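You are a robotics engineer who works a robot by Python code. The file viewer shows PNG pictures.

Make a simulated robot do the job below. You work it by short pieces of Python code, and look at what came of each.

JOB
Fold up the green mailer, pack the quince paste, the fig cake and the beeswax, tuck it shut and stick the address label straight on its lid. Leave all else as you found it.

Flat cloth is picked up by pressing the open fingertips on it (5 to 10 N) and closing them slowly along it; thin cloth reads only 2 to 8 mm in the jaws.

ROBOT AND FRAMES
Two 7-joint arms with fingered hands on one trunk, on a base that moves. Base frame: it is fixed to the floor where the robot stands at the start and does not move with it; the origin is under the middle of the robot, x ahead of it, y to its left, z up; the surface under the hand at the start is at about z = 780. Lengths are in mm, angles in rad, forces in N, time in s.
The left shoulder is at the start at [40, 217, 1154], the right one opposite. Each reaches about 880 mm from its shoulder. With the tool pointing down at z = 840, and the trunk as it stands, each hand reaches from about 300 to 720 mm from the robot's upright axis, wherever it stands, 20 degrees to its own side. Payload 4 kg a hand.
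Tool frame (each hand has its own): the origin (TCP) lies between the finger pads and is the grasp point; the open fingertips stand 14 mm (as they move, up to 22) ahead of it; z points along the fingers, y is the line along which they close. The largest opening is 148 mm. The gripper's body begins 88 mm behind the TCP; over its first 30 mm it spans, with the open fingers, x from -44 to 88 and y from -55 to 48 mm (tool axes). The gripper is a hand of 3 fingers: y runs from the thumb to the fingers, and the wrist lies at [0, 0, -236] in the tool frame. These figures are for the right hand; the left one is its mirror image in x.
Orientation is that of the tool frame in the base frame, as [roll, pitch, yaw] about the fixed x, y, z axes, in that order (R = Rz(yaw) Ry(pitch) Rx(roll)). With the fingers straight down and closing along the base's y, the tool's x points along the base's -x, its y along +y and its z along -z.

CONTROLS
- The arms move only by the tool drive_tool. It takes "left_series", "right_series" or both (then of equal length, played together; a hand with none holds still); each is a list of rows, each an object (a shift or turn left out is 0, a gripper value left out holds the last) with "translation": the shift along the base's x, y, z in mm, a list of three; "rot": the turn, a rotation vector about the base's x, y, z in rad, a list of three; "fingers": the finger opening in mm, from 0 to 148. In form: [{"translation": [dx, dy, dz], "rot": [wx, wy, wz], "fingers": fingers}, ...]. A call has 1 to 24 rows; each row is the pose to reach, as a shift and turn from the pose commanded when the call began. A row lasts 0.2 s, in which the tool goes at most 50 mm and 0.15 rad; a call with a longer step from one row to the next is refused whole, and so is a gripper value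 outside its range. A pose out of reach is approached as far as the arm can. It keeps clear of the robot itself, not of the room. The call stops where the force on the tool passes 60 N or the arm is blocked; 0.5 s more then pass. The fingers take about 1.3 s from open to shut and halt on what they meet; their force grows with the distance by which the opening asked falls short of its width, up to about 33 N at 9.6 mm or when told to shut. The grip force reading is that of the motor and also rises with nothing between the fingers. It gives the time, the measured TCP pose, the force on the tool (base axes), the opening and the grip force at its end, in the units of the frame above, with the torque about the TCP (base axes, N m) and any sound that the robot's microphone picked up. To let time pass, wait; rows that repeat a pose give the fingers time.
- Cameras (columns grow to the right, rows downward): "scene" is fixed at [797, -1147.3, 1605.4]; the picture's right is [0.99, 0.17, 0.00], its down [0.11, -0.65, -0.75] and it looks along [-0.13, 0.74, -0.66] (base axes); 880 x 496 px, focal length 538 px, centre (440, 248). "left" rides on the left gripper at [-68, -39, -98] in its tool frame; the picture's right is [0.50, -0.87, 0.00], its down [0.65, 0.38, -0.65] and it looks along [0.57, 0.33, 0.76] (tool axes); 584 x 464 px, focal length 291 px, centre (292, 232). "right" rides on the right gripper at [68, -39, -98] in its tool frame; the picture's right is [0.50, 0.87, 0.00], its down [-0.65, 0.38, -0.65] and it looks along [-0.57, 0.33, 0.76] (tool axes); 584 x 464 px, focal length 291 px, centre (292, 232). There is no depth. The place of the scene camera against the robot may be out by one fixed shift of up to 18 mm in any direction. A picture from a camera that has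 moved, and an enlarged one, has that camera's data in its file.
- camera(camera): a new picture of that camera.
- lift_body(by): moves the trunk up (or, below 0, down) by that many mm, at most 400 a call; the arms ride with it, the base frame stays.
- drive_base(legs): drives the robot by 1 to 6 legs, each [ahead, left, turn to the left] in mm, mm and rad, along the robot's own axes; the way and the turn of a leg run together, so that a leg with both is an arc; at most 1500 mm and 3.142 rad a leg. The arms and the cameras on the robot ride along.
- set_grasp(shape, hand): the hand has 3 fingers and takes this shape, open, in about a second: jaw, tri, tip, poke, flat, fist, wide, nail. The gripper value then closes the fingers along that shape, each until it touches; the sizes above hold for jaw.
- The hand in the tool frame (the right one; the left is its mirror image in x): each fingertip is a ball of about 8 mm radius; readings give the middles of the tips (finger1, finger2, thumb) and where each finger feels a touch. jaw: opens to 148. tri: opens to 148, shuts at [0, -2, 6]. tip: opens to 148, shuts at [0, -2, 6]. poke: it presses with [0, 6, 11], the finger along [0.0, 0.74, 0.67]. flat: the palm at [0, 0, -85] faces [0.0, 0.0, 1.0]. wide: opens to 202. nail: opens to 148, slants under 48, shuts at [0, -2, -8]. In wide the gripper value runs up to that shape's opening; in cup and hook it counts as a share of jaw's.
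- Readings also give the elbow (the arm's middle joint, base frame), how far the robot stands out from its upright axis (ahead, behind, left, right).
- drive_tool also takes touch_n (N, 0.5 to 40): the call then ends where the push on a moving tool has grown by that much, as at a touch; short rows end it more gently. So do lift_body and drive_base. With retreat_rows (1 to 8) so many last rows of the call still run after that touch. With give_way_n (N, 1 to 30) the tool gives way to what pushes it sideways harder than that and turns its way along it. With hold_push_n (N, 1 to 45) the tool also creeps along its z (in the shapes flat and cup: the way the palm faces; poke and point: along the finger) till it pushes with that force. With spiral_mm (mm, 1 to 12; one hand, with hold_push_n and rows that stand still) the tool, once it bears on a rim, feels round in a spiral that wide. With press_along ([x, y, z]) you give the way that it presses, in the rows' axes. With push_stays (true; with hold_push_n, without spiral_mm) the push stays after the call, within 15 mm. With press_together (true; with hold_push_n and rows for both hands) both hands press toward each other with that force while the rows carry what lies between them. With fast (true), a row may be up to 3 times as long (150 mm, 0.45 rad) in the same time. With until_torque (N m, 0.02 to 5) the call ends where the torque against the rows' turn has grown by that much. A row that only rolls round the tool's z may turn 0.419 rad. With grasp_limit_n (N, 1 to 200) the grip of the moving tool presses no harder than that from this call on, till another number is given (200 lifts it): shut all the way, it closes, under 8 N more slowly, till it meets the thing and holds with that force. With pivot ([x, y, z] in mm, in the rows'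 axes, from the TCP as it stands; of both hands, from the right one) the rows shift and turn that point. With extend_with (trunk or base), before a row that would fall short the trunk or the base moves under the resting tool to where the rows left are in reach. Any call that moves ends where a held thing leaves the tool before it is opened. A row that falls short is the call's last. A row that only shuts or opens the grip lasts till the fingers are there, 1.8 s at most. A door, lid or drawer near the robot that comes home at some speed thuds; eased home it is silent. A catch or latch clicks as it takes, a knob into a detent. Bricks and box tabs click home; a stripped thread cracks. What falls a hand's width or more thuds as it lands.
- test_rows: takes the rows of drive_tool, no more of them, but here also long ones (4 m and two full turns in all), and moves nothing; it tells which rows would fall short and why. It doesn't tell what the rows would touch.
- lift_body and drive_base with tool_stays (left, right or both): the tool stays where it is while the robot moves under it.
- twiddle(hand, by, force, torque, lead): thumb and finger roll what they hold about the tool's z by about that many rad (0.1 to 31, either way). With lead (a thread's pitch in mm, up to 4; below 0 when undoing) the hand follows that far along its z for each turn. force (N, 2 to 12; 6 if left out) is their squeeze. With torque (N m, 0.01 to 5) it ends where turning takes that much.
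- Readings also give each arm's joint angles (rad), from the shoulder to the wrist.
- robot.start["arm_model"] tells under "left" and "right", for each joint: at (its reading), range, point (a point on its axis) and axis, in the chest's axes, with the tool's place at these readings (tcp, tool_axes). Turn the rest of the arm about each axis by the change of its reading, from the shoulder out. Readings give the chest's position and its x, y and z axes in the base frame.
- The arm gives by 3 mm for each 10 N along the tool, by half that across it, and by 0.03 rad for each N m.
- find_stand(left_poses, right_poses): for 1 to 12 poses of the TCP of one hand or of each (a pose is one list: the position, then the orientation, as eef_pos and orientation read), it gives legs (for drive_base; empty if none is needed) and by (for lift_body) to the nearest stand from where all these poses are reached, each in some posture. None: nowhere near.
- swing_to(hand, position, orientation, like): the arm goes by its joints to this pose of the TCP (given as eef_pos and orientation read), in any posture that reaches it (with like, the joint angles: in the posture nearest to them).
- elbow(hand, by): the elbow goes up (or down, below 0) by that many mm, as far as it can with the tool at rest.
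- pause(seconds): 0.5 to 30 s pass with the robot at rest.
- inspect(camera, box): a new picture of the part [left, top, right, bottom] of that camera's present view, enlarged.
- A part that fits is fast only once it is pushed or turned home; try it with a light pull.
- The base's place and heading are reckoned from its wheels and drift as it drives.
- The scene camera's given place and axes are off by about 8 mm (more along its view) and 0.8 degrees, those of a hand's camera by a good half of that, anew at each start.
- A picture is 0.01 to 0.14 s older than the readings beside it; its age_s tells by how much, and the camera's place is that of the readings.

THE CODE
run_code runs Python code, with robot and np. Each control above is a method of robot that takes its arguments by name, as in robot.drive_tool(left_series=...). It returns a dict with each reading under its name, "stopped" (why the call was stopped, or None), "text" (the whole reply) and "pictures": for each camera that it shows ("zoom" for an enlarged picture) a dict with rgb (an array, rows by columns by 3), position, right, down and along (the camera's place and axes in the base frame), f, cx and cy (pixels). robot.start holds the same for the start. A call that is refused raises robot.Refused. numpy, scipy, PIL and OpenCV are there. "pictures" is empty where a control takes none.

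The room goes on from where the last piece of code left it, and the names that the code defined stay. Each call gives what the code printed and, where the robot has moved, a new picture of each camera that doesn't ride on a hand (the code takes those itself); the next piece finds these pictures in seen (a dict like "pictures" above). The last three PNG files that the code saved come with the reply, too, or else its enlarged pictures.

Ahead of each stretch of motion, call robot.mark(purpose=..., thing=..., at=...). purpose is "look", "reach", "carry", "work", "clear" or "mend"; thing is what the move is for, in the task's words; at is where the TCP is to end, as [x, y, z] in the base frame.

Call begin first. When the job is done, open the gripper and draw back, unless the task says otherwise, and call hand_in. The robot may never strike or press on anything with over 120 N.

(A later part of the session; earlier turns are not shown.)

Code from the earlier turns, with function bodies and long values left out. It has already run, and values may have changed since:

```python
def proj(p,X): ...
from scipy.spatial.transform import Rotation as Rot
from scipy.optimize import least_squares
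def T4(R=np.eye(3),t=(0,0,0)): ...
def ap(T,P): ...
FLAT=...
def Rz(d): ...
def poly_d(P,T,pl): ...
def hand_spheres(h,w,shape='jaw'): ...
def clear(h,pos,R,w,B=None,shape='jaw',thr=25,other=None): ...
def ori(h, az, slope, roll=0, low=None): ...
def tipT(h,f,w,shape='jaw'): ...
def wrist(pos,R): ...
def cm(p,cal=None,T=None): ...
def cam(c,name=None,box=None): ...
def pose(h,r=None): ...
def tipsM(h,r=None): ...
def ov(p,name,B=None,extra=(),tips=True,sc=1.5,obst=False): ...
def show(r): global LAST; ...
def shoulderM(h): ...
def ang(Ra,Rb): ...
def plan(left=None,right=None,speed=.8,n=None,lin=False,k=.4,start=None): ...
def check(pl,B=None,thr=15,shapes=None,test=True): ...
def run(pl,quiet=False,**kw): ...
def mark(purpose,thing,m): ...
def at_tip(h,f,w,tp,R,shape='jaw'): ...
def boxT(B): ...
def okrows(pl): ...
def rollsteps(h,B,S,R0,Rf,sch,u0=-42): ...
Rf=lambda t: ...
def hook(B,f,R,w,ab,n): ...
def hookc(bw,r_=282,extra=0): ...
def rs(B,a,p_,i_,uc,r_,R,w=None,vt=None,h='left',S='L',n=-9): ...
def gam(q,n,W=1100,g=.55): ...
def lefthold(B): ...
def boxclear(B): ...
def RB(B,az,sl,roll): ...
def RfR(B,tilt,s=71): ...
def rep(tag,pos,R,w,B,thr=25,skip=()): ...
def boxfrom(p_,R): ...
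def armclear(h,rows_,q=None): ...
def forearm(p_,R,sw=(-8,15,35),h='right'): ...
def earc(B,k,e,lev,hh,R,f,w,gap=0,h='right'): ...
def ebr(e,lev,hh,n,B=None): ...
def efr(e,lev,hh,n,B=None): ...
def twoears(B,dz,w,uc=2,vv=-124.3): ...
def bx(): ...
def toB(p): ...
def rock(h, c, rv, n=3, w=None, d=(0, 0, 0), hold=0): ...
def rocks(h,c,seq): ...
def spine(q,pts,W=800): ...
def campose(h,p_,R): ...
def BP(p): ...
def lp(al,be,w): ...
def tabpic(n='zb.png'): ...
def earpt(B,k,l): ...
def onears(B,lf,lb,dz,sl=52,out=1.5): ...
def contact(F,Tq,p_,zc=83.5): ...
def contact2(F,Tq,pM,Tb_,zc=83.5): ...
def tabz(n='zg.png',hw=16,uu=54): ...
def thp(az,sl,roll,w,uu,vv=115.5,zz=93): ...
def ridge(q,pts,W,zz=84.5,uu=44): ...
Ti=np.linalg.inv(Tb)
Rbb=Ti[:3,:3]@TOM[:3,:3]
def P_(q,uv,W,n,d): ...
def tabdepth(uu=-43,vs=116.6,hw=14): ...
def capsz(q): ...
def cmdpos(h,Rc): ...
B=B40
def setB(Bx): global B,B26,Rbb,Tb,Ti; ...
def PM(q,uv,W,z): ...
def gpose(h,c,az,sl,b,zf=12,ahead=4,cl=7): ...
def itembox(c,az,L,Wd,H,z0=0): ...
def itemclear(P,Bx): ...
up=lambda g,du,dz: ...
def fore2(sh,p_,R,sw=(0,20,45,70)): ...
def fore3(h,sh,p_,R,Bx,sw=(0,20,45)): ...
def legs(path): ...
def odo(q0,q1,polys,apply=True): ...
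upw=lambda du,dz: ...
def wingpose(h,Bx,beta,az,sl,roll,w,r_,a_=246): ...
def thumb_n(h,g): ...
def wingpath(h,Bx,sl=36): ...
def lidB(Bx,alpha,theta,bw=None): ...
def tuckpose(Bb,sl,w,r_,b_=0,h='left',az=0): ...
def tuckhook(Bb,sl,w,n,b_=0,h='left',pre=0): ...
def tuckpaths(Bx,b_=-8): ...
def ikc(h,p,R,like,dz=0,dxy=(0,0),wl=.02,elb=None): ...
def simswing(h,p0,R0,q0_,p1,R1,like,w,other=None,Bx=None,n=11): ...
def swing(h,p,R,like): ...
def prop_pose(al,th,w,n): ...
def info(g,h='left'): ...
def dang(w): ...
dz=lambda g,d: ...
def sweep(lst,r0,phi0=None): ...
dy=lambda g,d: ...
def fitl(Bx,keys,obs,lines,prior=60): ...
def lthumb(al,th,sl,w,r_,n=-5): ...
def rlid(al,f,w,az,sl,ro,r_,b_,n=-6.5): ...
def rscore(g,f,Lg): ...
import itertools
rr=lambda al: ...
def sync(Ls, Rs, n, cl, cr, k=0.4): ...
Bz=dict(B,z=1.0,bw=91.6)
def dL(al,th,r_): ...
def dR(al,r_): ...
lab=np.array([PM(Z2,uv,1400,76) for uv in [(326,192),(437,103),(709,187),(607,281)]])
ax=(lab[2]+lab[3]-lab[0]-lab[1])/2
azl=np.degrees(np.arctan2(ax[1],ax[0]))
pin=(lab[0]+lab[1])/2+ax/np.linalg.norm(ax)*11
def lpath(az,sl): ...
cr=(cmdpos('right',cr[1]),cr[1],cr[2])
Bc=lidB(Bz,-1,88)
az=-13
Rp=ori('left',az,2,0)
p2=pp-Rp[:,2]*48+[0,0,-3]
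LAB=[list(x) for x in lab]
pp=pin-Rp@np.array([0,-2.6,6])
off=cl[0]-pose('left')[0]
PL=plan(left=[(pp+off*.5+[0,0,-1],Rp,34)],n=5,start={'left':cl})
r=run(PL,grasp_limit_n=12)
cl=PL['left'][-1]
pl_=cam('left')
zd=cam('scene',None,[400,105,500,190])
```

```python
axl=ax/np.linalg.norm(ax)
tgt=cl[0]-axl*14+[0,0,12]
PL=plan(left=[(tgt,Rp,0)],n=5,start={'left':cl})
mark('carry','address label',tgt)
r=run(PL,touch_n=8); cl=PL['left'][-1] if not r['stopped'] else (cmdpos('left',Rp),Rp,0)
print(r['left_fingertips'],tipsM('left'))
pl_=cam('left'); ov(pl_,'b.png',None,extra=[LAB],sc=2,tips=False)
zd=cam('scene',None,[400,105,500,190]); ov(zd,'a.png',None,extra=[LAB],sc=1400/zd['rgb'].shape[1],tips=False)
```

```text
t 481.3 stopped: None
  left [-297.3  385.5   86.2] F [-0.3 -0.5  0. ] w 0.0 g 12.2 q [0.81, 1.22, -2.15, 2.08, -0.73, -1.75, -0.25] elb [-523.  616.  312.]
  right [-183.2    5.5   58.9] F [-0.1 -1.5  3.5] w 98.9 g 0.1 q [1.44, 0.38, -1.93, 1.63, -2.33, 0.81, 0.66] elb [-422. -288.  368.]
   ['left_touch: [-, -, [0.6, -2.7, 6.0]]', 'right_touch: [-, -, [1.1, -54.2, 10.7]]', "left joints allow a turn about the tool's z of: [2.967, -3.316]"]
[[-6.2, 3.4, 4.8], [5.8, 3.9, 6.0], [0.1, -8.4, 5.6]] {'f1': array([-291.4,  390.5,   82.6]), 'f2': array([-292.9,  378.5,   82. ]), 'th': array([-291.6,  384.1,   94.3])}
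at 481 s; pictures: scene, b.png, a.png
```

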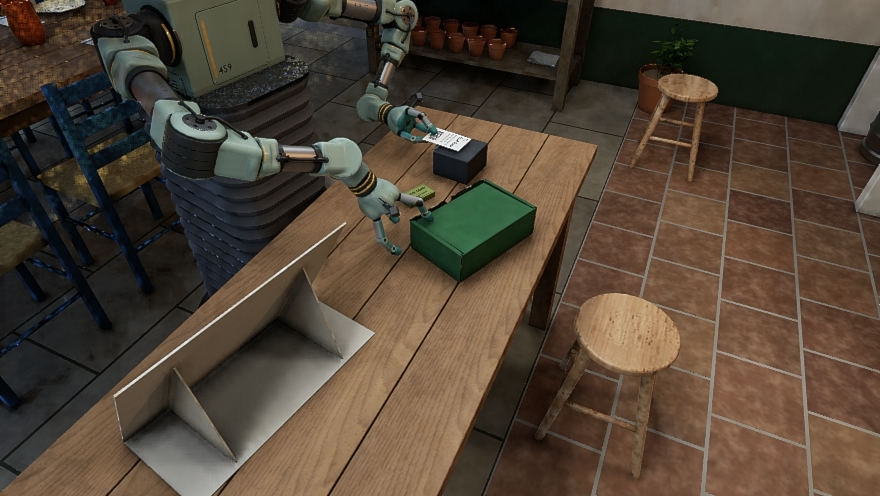

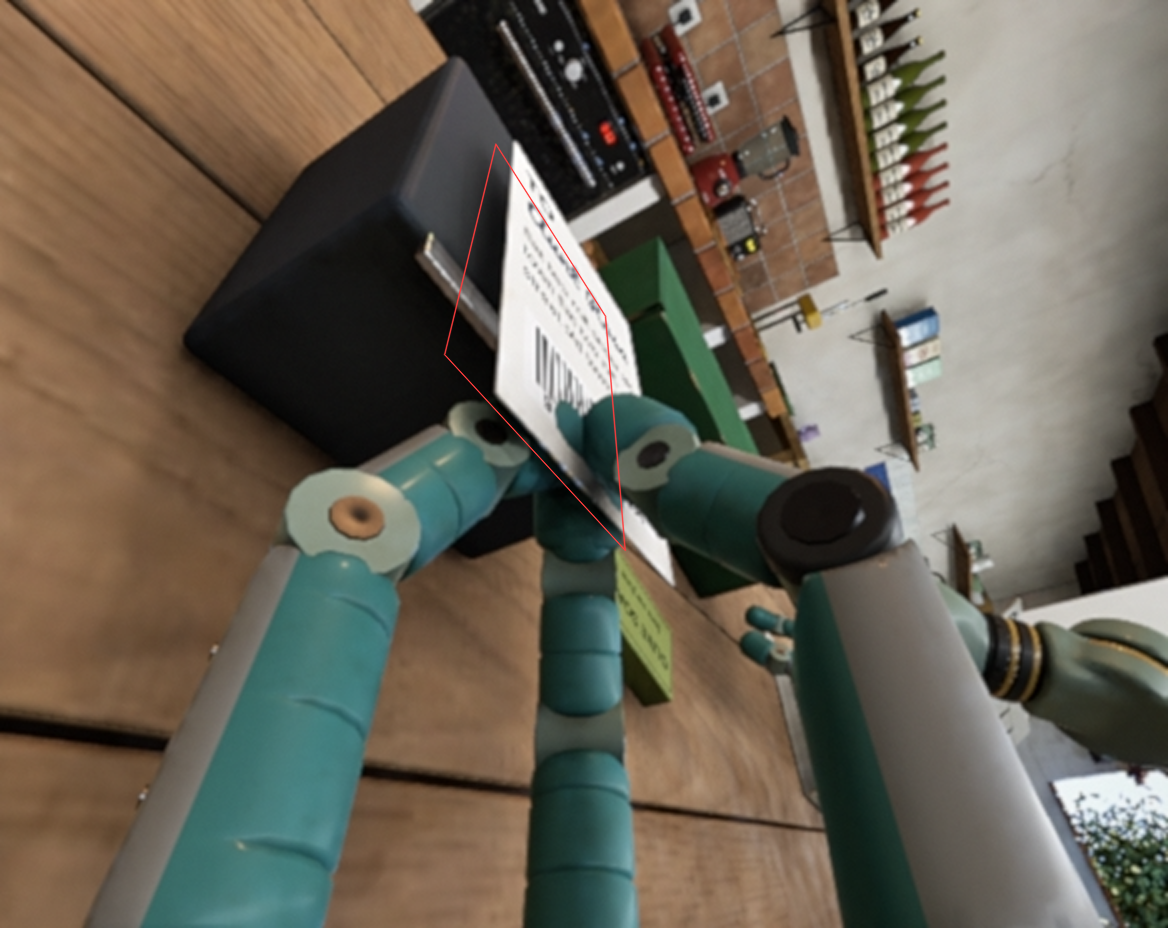

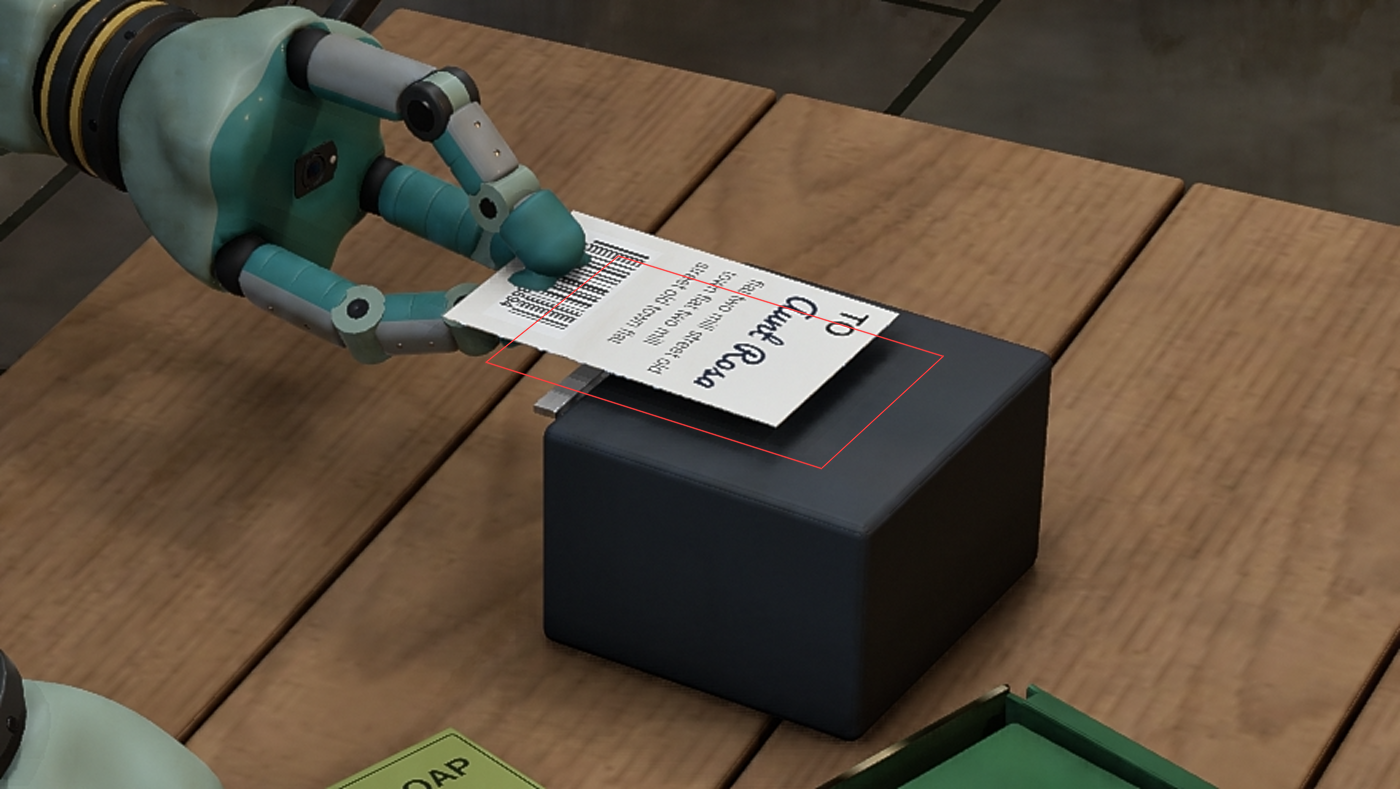

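```python
LL,LW=114.7,76.2
LC=np.array([[0,-LW/2,0],[0,LW/2,0],[LL,LW/2,0],[LL,-LW/2,0]])   # near right, near left, far left, far right
def labfit(obs,T0,w=(1,1,1,1,1,1)):
    def res(x):
        T=T0@T4(Rot.from_rotvec(np.radians(x[3:])).as_matrix(),x[:3]); r=[]
        for p,W,i,uv in obs:
            s=W/p['rgb'].shape[1]; q=cm(p); X=ap(T,LC[i]); d=(X-q['position'])@q['along']
            r+=list((proj(q,X)-np.array(uv)/s)*d/q['f'])
        return np.r_[r,x*np.array(w)/100]
    s=least_squares(res,np.zeros(6)); T=T0@T4(Rot.from_rotvec(np.radians(s.x[3:])).as_matrix(),s.x[:3])
    print('label at',T[:3,3].round(1),'rpy',Rot.from_matrix(T[:3,:3]).as_euler('xyz',degrees=True).round(2),'res mm',s.fun[:-6].round(1)); return T
T0=T4(Rz(azl),(lab[0]+lab[1])/2-axl*14+[0,0,12])
TL=labfit([(zd,1400,0,(443,316)),(zd,1400,1,(573,210)),(zd,1400,2,(899,309)),(zd,1400,3,(776,428)),(pl_,1168,2,(515,140)),(pl_,1168,1,(497,392)),(pl_,1168,0,(675,586))],T0)
mark('work','lid of the green mailer',pose('right')[0])
r=robot.pause(seconds=10); show(r)
LAB=ap(TL,LC)
pl_=cam('left'); ov(pl_,'b.png',None,extra=[LAB],sc=2,tips=False)
zd=cam('scene',None,[400,105,500,190]); ov(zd,'a.png',None,extra=[LAB],sc=1400/zd['rgb'].shape[1],tips=False)
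```

```text
label at [-303.3  383.6   88.1] rpy [ 0.5  1.3 -5.6] res mm [-0.4  0.1 -0.7 -0.5  0.3  0.7  0.7 -0.6  0.3  0.4 -0.1 -0.5 -0.5  0. ]
t 491.3 stopped: None
  left [-297.2  385.8   85.9] F [-0.2  0.   0.5] w 0.0 g 12.2 q [0.81, 1.22, -2.15, 2.08, -0.73, -1.75, -0.25] elb [-527.  615.  313.]
  right [-183.2    5.6   58.7] F [-0.1 -0.   3.6] w 99.0 g 0.0 q [1.44, 0.38, -1.93, 1.63, -2.33, 0.81, 0.66] elb [-422. -288.  368.]
   ['left_mean force: [-0.04, -0.01, 0.06]', 'left_touch: [-, -, [-0.5, -2.2, 5.8]]', 'right_mean force: [-0.17, -0.27, 3.84]', 'right_touch: [-, -, [1.4, -54.8, 10.3]]']
at 491 s; pictures: scene, b.png, a.png
```

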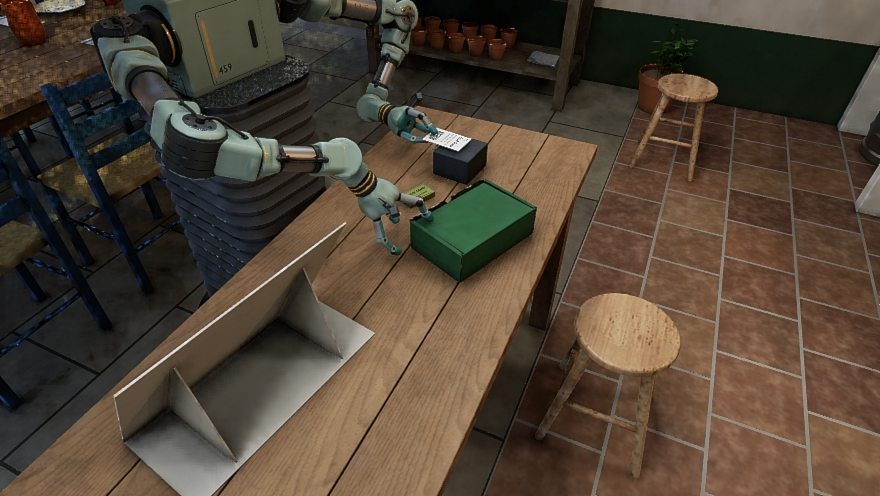

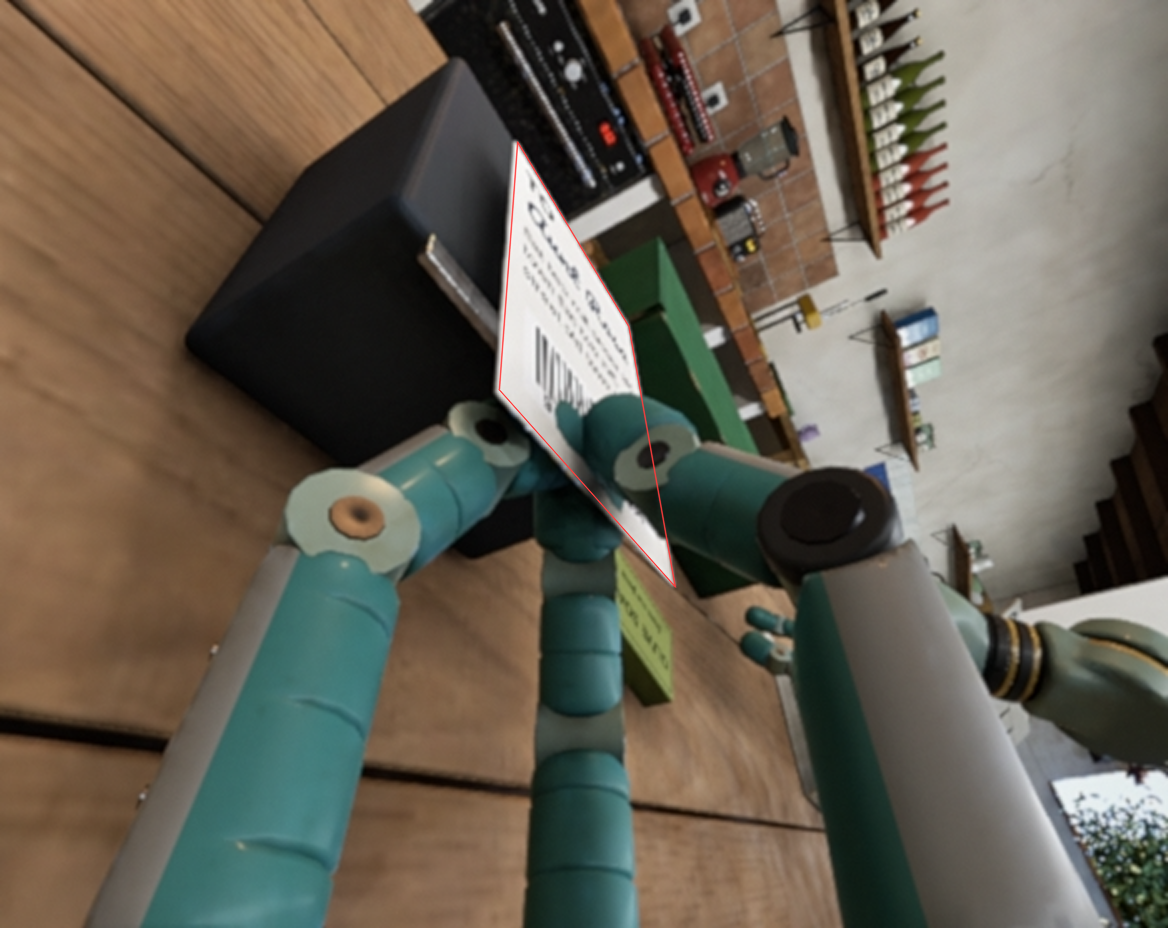

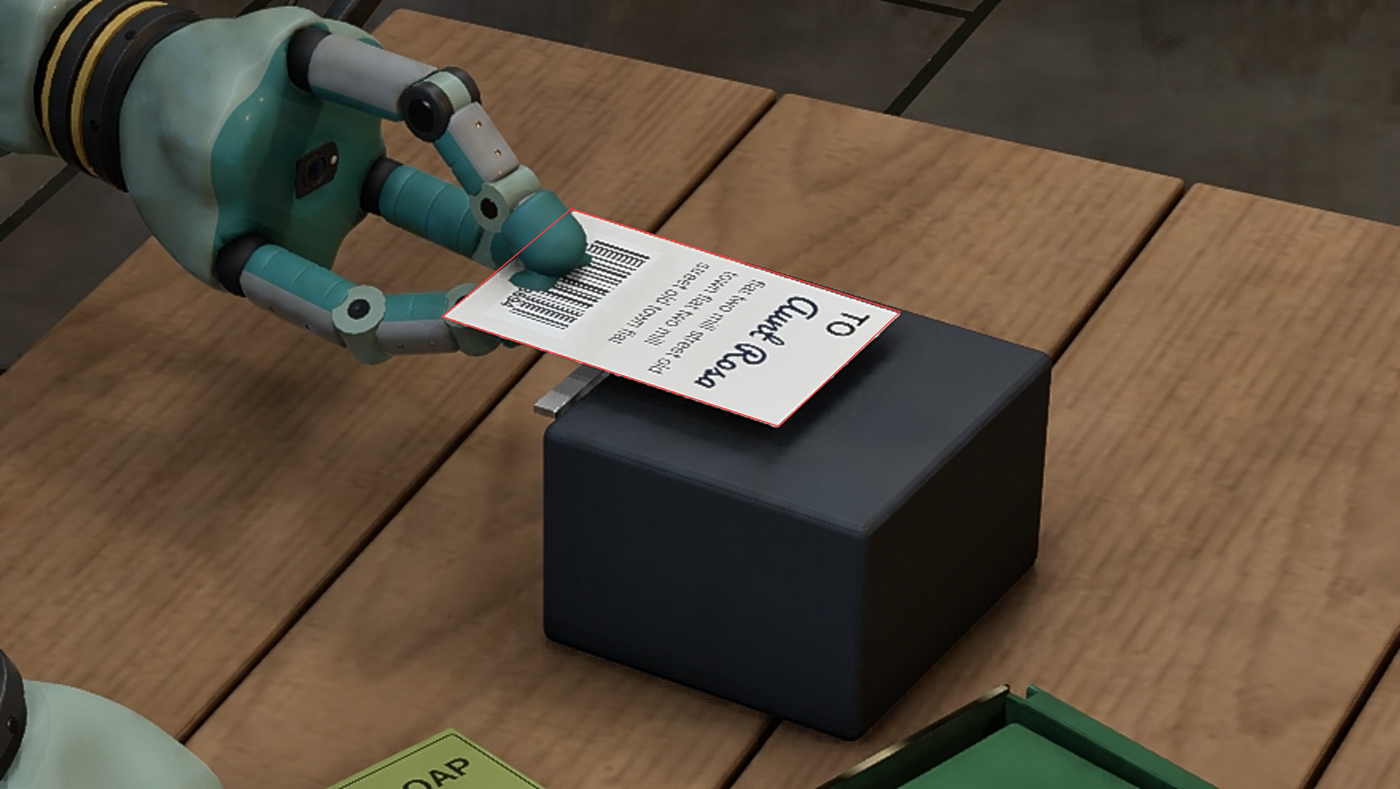

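```python
pr_=cam('right'); gam(pr_,'a.png',1168,.6)
zs=cam('scene',None,[400,170,550,285]); gam(zs,'b.png',1400,.7)
```

```text
at 491 s; pictures: a.png, b.png
```

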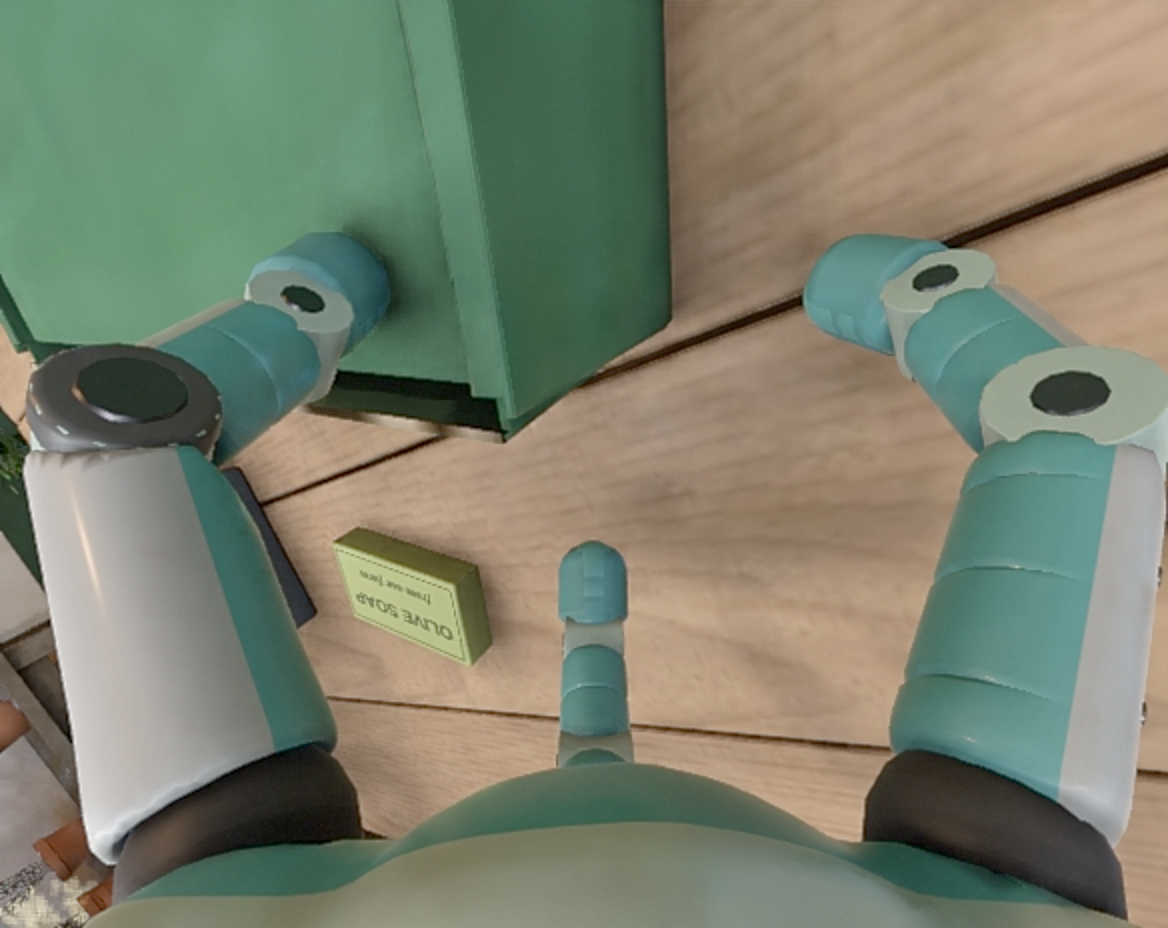

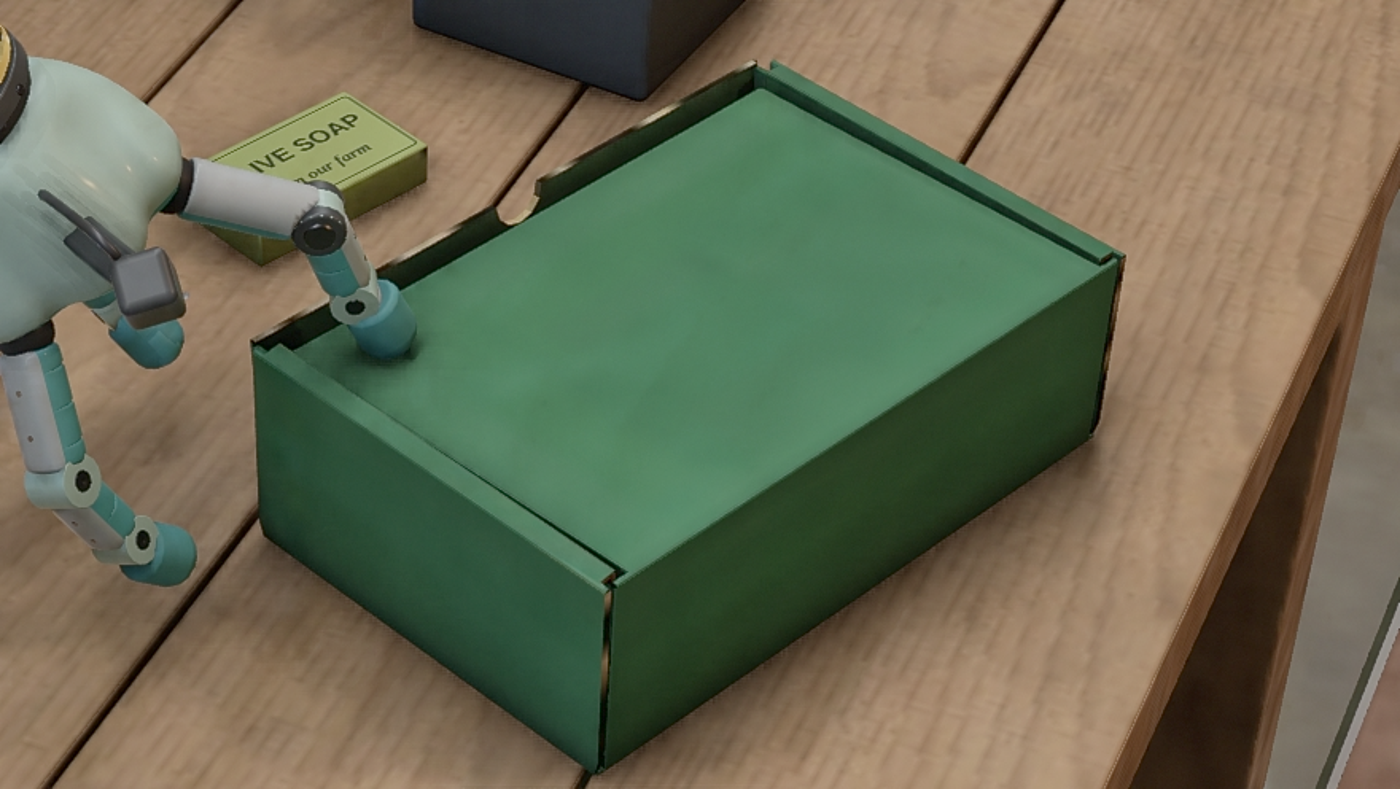

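```python
def ray(p,uv,W):
    q=cm(p); s=W/p['rgb'].shape[1]; d=q['along']*q['f']+q['right']*(uv[0]/s-q['cx'])+q['down']*(uv[1]/s-q['cy']); return q['position'],d/np.linalg.norm(d)
def tri2(*obs):
    A_=np.zeros((3,3)); b=np.zeros(3); R_=[ray(*o) for o in obs]
    for o,d in R_: Pm=np.eye(3)-np.outer(d,d); A_+=Pm; b+=Pm@o
    X=np.linalg.solve(A_,b); return X,[round(float(np.linalg.norm(np.cross(X-o,d))),1) for o,d in R_]
for nm,a,b in [('ridge front inner',(472,394),(281,345)),('ridge front outer',(498,397),(271,351)),('fw top right',(505,440),(251,343)),('base FR',(670,322),(263,535))]:
    X,e=tri2((pr_,a,1168),(zs,b,1400)); print(nm,ap(Ti,X).round(1),e)
for z in (82,84):
    print(z,[ap(Ti,PM(pr_,uv,1168,z)).round(1) for uv in [(472,394),(498,397),(398,0),(446,0),(510,420)]])
    print(z,[ap(Ti,PM(zs,uv,1400,z)).round(1) for uv in [(281,345),(271,351),(614,572),(603,580),(775,62),(1112,254)]])
print('lid',[ap(Ti,PM(zs,uv,1400,z)).round(1) for uv,z in [((757,88),76.5),((620,577),80.5),((1112,262),80.5)]], ap(Ti,PM(pr_,(468,382),1168,76.5)).round(1),ap(Ti,PM(pr_,(30,343),1168,76.5)).round(1))
print('base',[ap(Ti,PM(zs,uv,1400,0)).round(1) for uv in [(263,535),(598,775),(1095,437)]])
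```

```text
ridge front inner [ -76.2 -120.3   86.1] [0.9, 0.9]
ridge front outer [ -77.3 -124.1   84.2] [0.3, 0.3]
fw top right [ -86.2 -124.6   83.6] [1.0, 1.0]
base FR [ -82.3 -124.9    1.4] [1.2, 1.2]
Traceback (most recent call last):
  File "code334", line 10, in <module>
    print(z,[ap(Ti,PM(pr_,uv,1168,z)).round(1) for uv in [(472,394),(498,397),(398,0),(446,0),(510,420)]])
                   ~~^^^^^^^^^^^^^^^
  File "code255", line 6, in PM
    def PM(q,uv,W,z): s=W/q['rgb'].shape[1]; return onz(cm(q),uv[0]/s,uv[1]/s,z)
                                                    ~~~^^^^^^^^^^^^^^^^^^^^^^^^^
  File "code2", line 8, in onz
    o,d=ray(p,u,v); return o+d*(z-o[2])/d[2]
        ~~~^^^^^^^
  File "code334", line 2, in ray
    q=cm(p); s=W/p['rgb'].shape[1]; d=q['along']*q['f']+q['right']*(uv[0]/s-q['cx'])+q['down']*(uv[1]/s-q['cy']); return q['position'],d/np.linalg.norm(d)
                                                                    ~~^^^
TypeError: 'float' object is not subscriptable
at 491 s; pictures: none, as the robot has not moved
```

```python
def ray(p,u,v):
    d=np.array(p['along'])*p['f']+np.array(p['right'])*(u-p['cx'])+np.array(p['down'])*(v-p['cy']); return np.array(p['position'],float),d/np.linalg.norm(d)
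def tri2(*obs):
    A_=np.zeros((3,3)); b=np.zeros(3); R_=[ray(cm(p),*(np.array(uv)*p['rgb'].shape[1]/W)) for p,uv,W in obs]
    for o,d in R_: Pm=np.eye(3)-np.outer(d,d); A_+=Pm; b+=Pm@o
    X=np.linalg.solve(A_,b); return X,[round(float(np.linalg.norm(np.cross(X-o,d))),1) for o,d in R_]
for z in (83,85):
    print(z,[ap(Ti,PM(pr_,uv,1168,z)).round(1).tolist() for uv in [(472,394),(498,397),(398,0),(446,0),(510,420)]])
    print(z,[ap(Ti,PM(zs,uv,1400,z)).round(1).tolist() for uv in [(281,345),(271,351),(614,572),(603,580),(775,62),(1112,254)]])
print('lid',[ap(Ti,PM(zs,uv,1400,z)).round(1).tolist() for uv,z in [((757,88),77.5),((620,577),81.5),((1112,262),81.5)]], ap(Ti,PM(pr_,(468,382),1168,77.5)).round(1),ap(Ti,PM(pr_,(30,343),1168,77.5)).round(1))
print('base',[ap(Ti,PM(zs,uv,1400,0)).round(1).tolist() for uv in [(263,535),(598,775),(1095,437)]])
```

```text
83 [[-77.9, -116.2, 83.0], [-77.9, -122.8, 83.0], [-14.6, -115.9, 83.0], [-16.5, -125.3, 83.0], [-82.4, -124.8, 83.0]]
83 [[-78.4, -118.9, 83.0], [-78.2, -123.5, 83.0], [76.9, -120.6, 83.0], [77.1, -125.7, 83.0], [-79.1, 125.1, 83.0], [79.9, 121.5, 83.0]]
85 [[-77.0, -118.1, 85.0], [-77.0, -124.5, 85.0], [-15.3, -117.8, 85.0], [-17.2, -127.0, 85.0], [-81.4, -126.5, 85.0]]
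85 [[-76.4, -120.6, 85.0], [-76.3, -125.2, 85.0], [78.4, -122.2, 85.0], [78.7, -127.3, 85.0], [-77.2, 122.8, 85.0], [81.4, 119.2, 85.0]]
lid [[-77.5, 114.0, 77.5], [78.6, -119.6, 81.5], [81.6, 119.6, 81.5]] [ -77.6 -110.4   77.5] [-79.8 131.4  77.5]
base [[-83.8, -125.1, 0.0], [78.7, -125.6, 0.0], [81.3, 126.4, 0.0]]
at 491 s; pictures: none, as the robot has not moved
```

```python
Rg=ori('right',B['yaw']+72,60,3); wg=56
th0=tipsM('right')['th']
g1=(at_tip('right','th',92,th0+Rbb.T@np.array([2,-4,16]),cr[1]),cr[1],92)
g2=(at_tip('right','th',wg,BP([-42,-122.5,103]),Rg),Rg,wg)
g3=(at_tip('right','th',wg,BP([-42,-122.5,95]),Rg),Rg,wg)
PL=plan(right=[g1,g2,g3],n=8,start={'right':cr})
check(PL,Bc,thr=22)
print(forearm(g3[0],Rg))
mark('reach','right side wall of the green mailer',g3[0])
r=run(PL); cr=PL['right'][-1]; bx()
pr_=cam('right'); ov(pr_,'a.png',None,sc=2,extra=[[BP(x) for x in [(-77,-118.5,84),(77,-119.5,84),(77,-126,84),(-77,-125,84)]]])
zs=cam('scene',None,[400,170,550,285]); gam(zs,'b.png',1400,.7)
```

```text
rows 8
right reach max 530 [((-6, 0), ('thtip', 'lid')), ((1, 8), ('thtip', 'pR')), ((2, 8), ('thtip', 'iR')), ((2, 8), ('thtip', 'sR')), ((7, 8), ('thtip', 'eFR')), ((7, 8), ('thtip', 'wR')), ((10, 0), ('thtip', 'tuck')), ((13, 0), ('th', 'iR')), ((13, 0), ('th', 'pR')), ((18, 5), ('f2tip', 'fw'))]
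every row is in reach
87
t 493.4 stopped: None
  left [-297.   385.9   85.8] F [-1.1  0.4  0.2] w 0.0 g 12.3 q [0.81, 1.22, -2.15, 2.08, -0.73, -1.75, -0.25] elb [-527.  615.  313.]
  right [-157.5  -27.    81.7] F [-0.1 -0.4  0.5] w 55.1 g 0.1 q [1.51, 0.41, -1.94, 1.45, -1.78, 0.74, -0.13] elb [-422. -301.  398.]
   ['left_touch: [-, -, [0.7, -3.3, 6.0]]', "right joints allow a turn about the tool's z of: [3.84, -2.793]"]
left tcp [-335.5, 179.5, 85.8] {'f1': [-331.8, 186.3, 82.2], 'f2': [-329.5, 174.9, 80.9], 'th': [-329.6, 180.3, 93.9]}
right tcp [-54.6, -153.7, 81.7] {'f1': [-30.1, -175.9, 67.1], 'f2': [-88.0, -154.2, 68.0], 'th': [-42.7, -121.5, 94.3]}
at 493 s; pictures: scene, a.png, b.png
```

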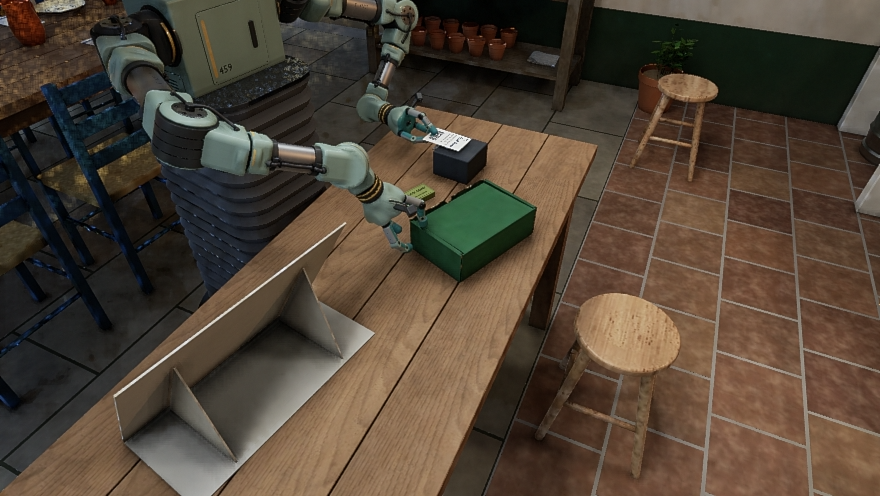

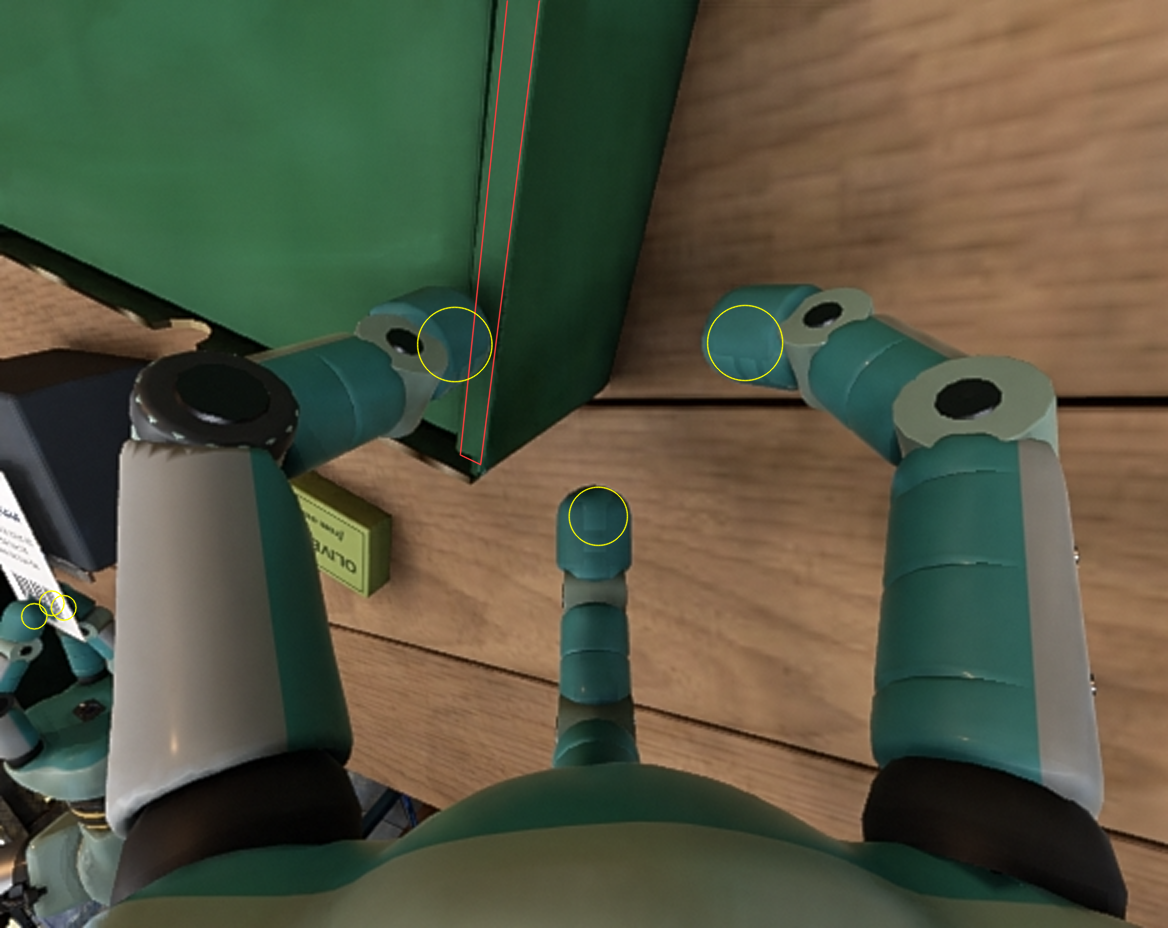

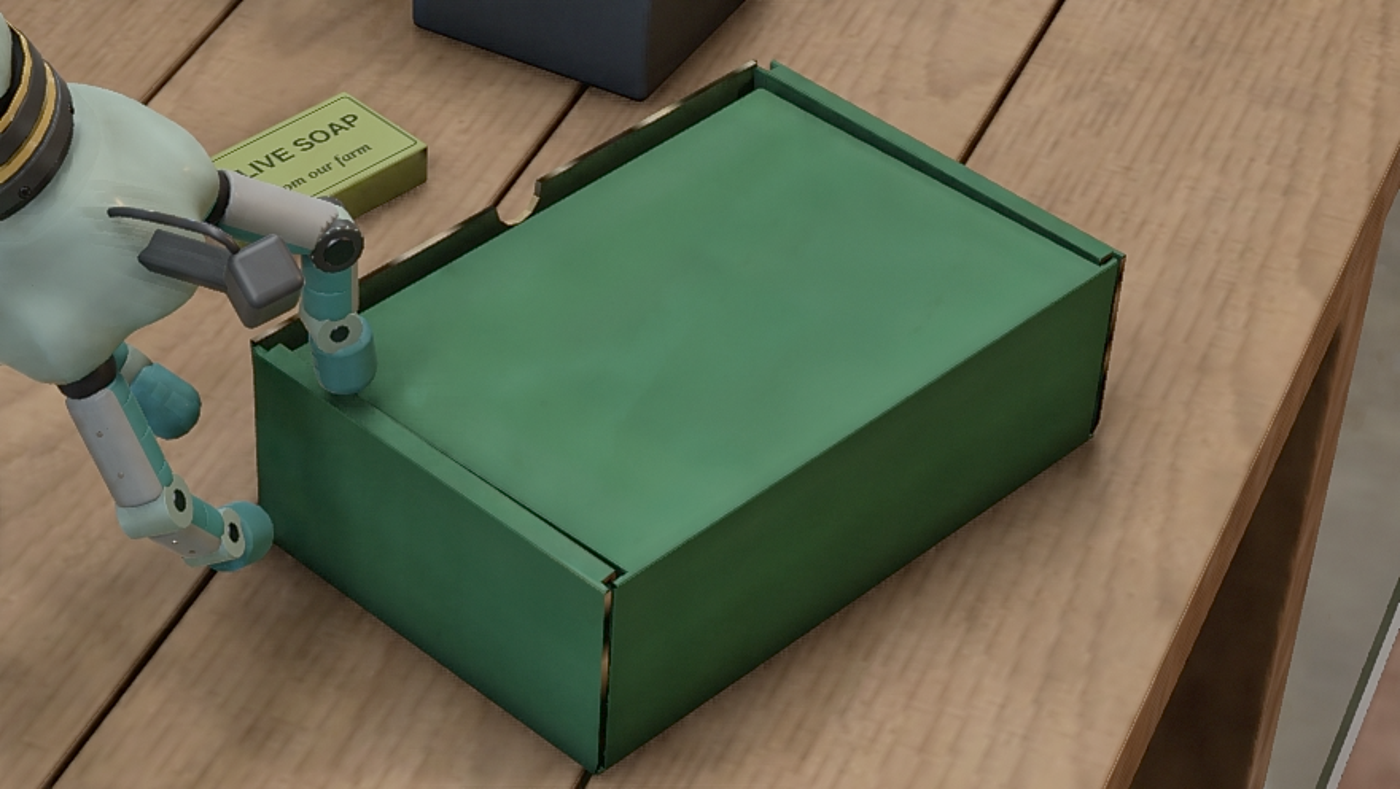

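```python
mark('work','right side wall of the green mailer',cr[0]+[0,0,-4])
r=robot.drive_tool(right_series=[dict(fingers=wg)]*10,hold_push_n=16,press_along=[0,0,-1],push_stays=True); show(r); bx()
pr_=cam('right'); ov(pr_,'a.png',None,sc=2,extra=[[BP(x) for x in [(-77,-118.5,84),(77,-119.5,84),(77,-126,84),(-77,-125,84)]]])
zs=cam('scene',None,[400,170,550,285]); gam(zs,'b.png',1400,.7)
```

```text
t 495.7 stopped: None
  left [-297.8  385.7   86.3] F [-0.  -0.2 -0.1] w 0.0 g 12.5 q [0.81, 1.22, -2.15, 2.08, -0.73, -1.75, -0.25] elb [-527.  615.  313.]
  right [-158.2  -26.7   73.5] F [-3.7 -1.9 17. ] w 56.0 g 0.1 q [1.48, 0.41, -1.93, 1.44, -1.79, 0.7, -0.13] elb [-423. -299.  384.]
   ['left_mean force: [0.0, 0.07, -0.06]', 'left_touch: [-, -, [-0.4, -3.2, 6.0]]', 'right_mean force: [-2.48, -0.79, 11.82]', 'right_still pressing with: 16', 'right_touch: [-, -, [-0.3, -35.4, 10.1]]', "right joints allow a turn about the tool's z of: [3.84, -2.793]"]
left tcp [-336.2, 179.1, 86.3] {'f1': [-332.5, 185.9, 82.7], 'f2': [-330.2, 174.5, 81.4], 'th': [-330.3, 179.8, 94.4]}
right tcp [-55.3, -153.8, 73.5] {'f1': [-30.6, -175.6, 58.8], 'f2': [-88.5, -154.0, 59.3], 'th': [-42.8, -122.0, 87.6]}
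at 496 s; pictures: scene, a.png, b.png
```

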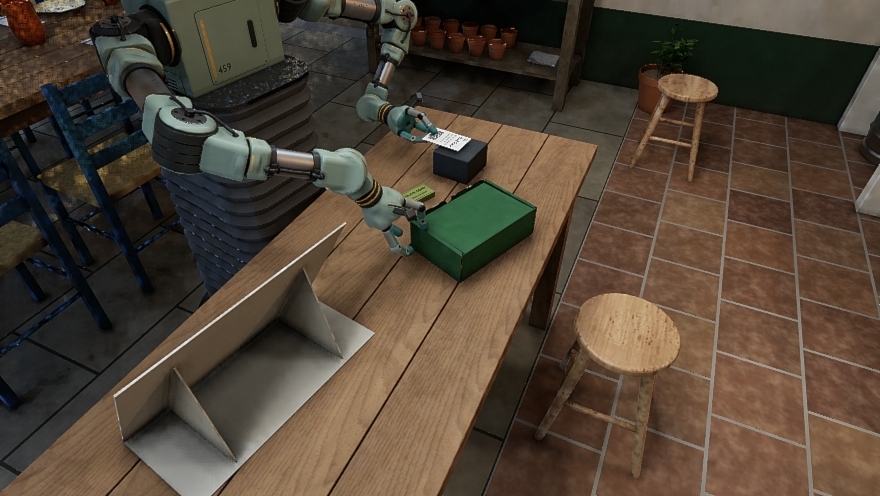

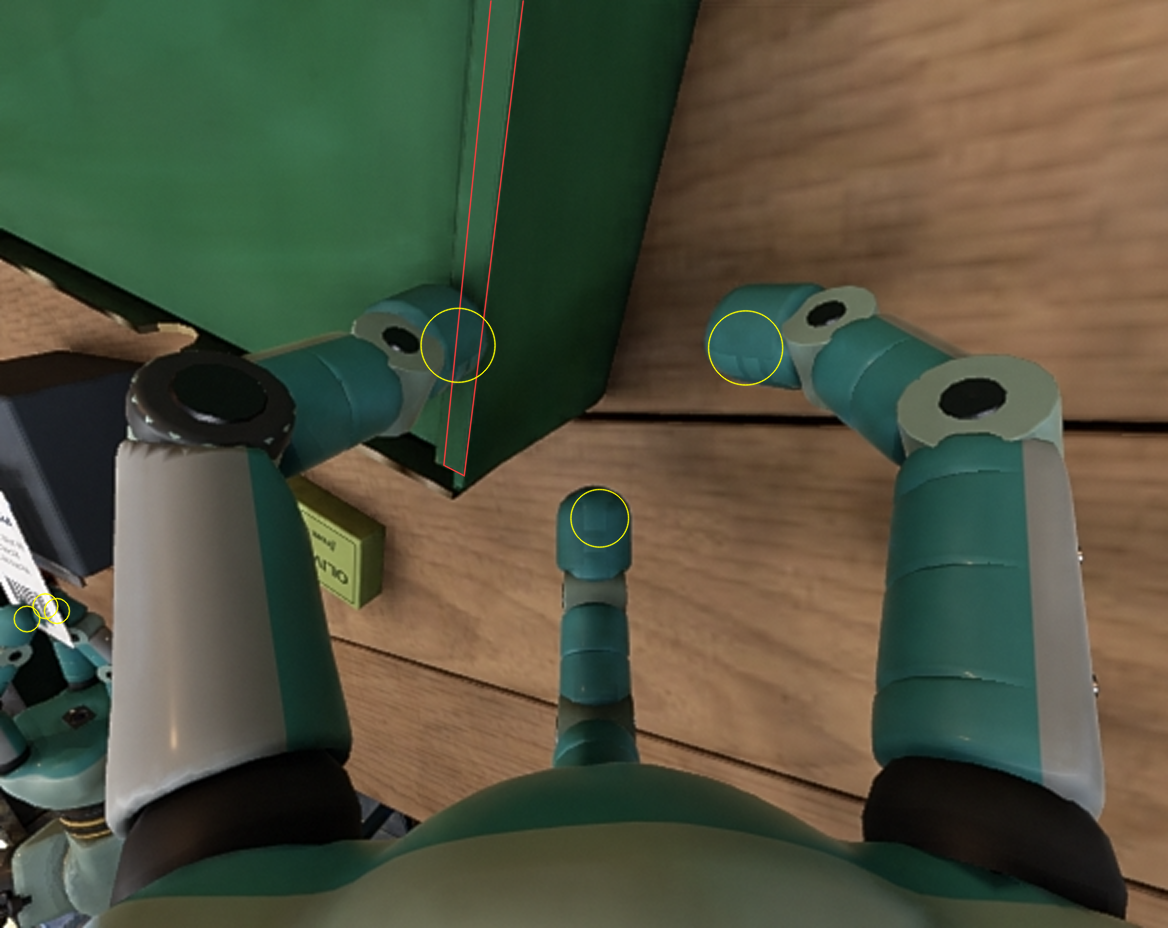

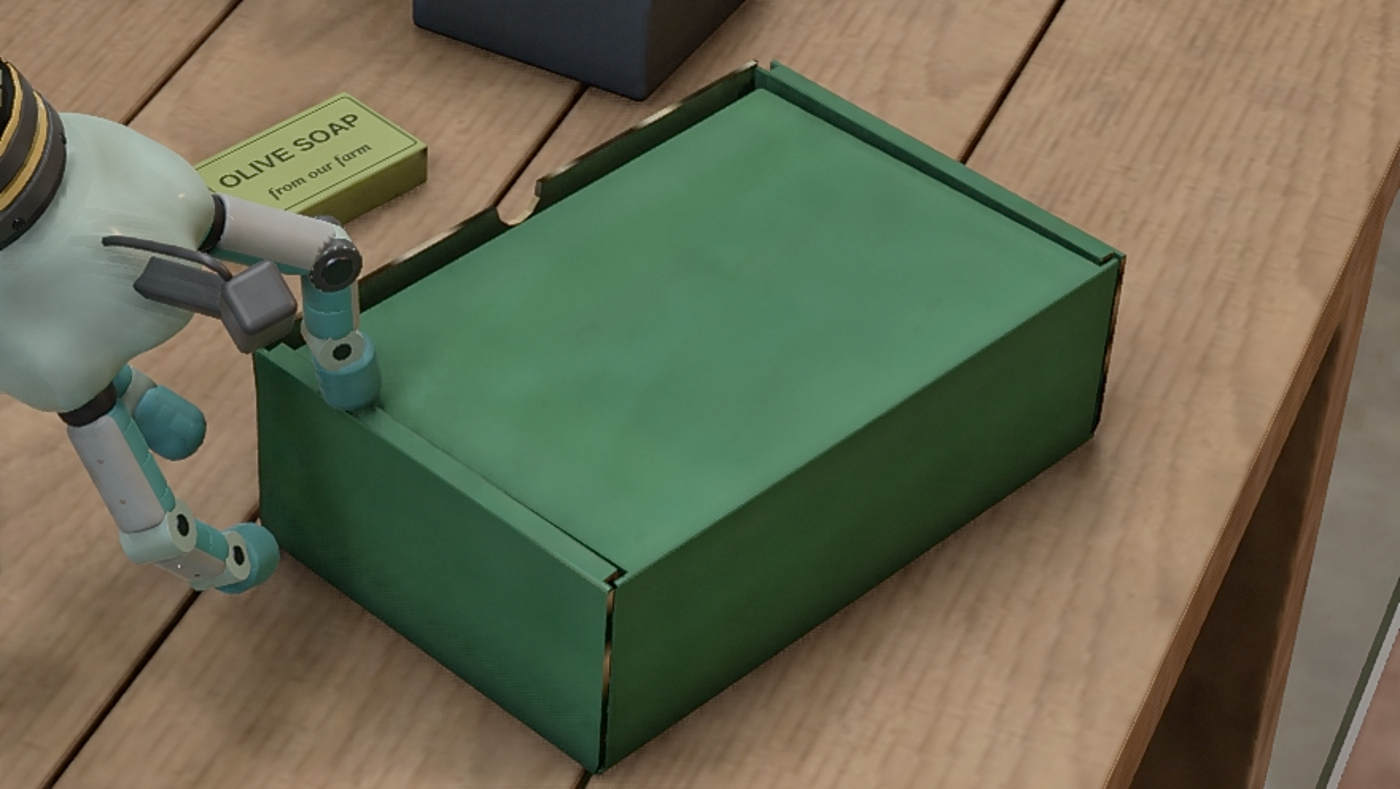

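```python
Thand=lambda p,R:T4(R,p)
pL,RL=pose('left'); THL=np.linalg.inv(Thand(pL,RL))@TL
print(THL[:3,3].round(1),THL[:3,:3].round(3))
YB=-21.9
zl=lambda u:77.5+(u+77.5)*4/157.5
def labT(g,h=0,uf=59,vc=-19,yaw=None):
    R=Rz(YB if yaw is None else yaw)@Rot.from_euler('y',g,degrees=True).as_matrix()
    far=BP([uf,vc,zl(uf)+h]); return T4(R,far-R[:,0]*LL)
def lhand(T,w=0): H_=T@np.linalg.inv(THL); return H_[:3,3].copy(),H_[:3,:3].copy(),w
Bcl=dict(lidB(dict(B,z=3.2,bw=91),-1.4,88))
print([ap(Ti,ap(boxT(Bcl)[k],x)).round(1).tolist() for k,x in [('lid',(161,0,0)),('lid',(317.5,0,0)),('fw',(-160,50,0))]])
for g in (15,17,19,21):
    p,R,w=lhand(labT(g)); print(g,ap(Ti,p).round(1),round(np.linalg.norm(wrist(p,R)-shoulderM('left'))),clear('left',p,R,w,Bcl,'jaw',16,('right',*pose('right'),56,'jaw')))
TLp=labT(18); Lg=lhand(TLp)
def rsc(p,R,w,f,TLx,Lg):
    P,Rr,N=hand_spheres('right',w); P=P@R.T+p; T=boxT(Bcl)
    tip=p+R@tipT('right',f,w); far=np.linalg.norm(P-tip,axis=1)
    d=np.min([poly_d(P,T[k],FLAT[k]) for k in ('lid','pR','fw')]+[poly_d(P,TLx,[tuple(x) for x in LC[:,:2]])],0)-Rr
    own=np.char.startswith(N,f)&(far<30)
    P2,R2,_=hand_spheres('left',Lg[2]); P2=P2@Lg[1].T+Lg[0]
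    c2=((np.linalg.norm(P[:,None]-P2[None],axis=2)-R2).min(1)-Rr).min()
    wr=wrist(p,R)
    return d[~own].min(),c2,np.linalg.norm(wr-shoulderM('right')),np.linalg.norm(wr-shoulderM('right')+[0,0,150])
pinp=ap(TLp,[LL-11,-12,7]); print(ap(Ti,pinp))
out=[]
for f,w,az,sl,ro in itertools.product(['f1','f2'],[0,25,56],[25,35,45,55,65,75],[25,35,45,55],[-60,-40,-20,0,20,40,60]):
    R=ori('right',B['yaw']+az,sl,ro); p=at_tip('right',f,w,pinp,R); s=rsc(p,R,w,f,TLp,Lg)
    if s[0]>4 and s[1]>12 and s[3]<640: out.append((round(s[2]),round(s[3]),f,w,az,sl,ro,round(s[0]),round(s[1]),round(float(np.degrees(ang(R,Rg))))))
out.sort(); print(len(out)); [print(o) for o in out[:25]]
```

```text
[ 3.3 -1.7 -5. ] [[-0.1 -1.   0. ]
 [-0.  -0.  -1. ]
 [ 1.  -0.1 -0. ]]
[[80.6, 0.0, 85.2], [-75.9, 0.0, 81.4], [-88.3, 50.0, 82.5]]
15 [-47.1 -15.5 107.5] 466 [(3, 'f1', 'fw'), (7, 'f1', 'lid'), (7, 'f1', 'tuck'), (7, 'f2', 'fw'), (10, 'f2', 'lid'), (10, 'f2', 'tuck')]
17 [-46.1 -15.6 111.2] 463 [(8, 'f1', 'fw'), (12, 'f1', 'lid'), (12, 'f1', 'tuck'), (12, 'f2', 'fw'), (15, 'f2', 'lid'), (15, 'f2', 'tuck')]
19 [-45.  -15.6 114.9] 460 [(14, 'f1', 'fw')]
21 [-43.7 -15.6 118.5] 458 []
[ 50.6 -30.9  91. ]
14
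(628, 612, 'f1', 56, 55, 45, 40, 4, 31, 54)
(636, 618, 'f1', 25, 65, 45, 40, 4, 23, 45)
(639, 621, 'f2', 56, 55, 45, 0, 4, 46, 21)
(639, 623, 'f1', 56, 65, 45, 40, 6, 25, 45)
(640, 598, 'f2', 56, 65, 25, 60, 5, 53, 70)
(640, 618, 'f1', 56, 75, 35, 40, 4, 19, 43)
(643, 631, 'f1', 25, 45, 55, 40, 4, 37, 62)
(646, 635, 'f2', 56, 25, 55, -20, 6, 32, 30)
(647, 632, 'f1', 56, 65, 45, 60, 4, 53, 64)
(647, 632, 'f2', 56, 65, 45, -60, 4, 53, 59)
(649, 638, 'f2', 56, 35, 55, -20, 6, 37, 22)
(651, 639, 'f2', 56, 45, 55, 0, 5, 40, 25)
(654, 639, 'f1', 56, 75, 45, 40, 9, 21, 38)
(672, 631, 'f2', 56, 75, 25, 60, 6, 60, 64)
at 496 s; pictures: none, as the robot has not moved
```

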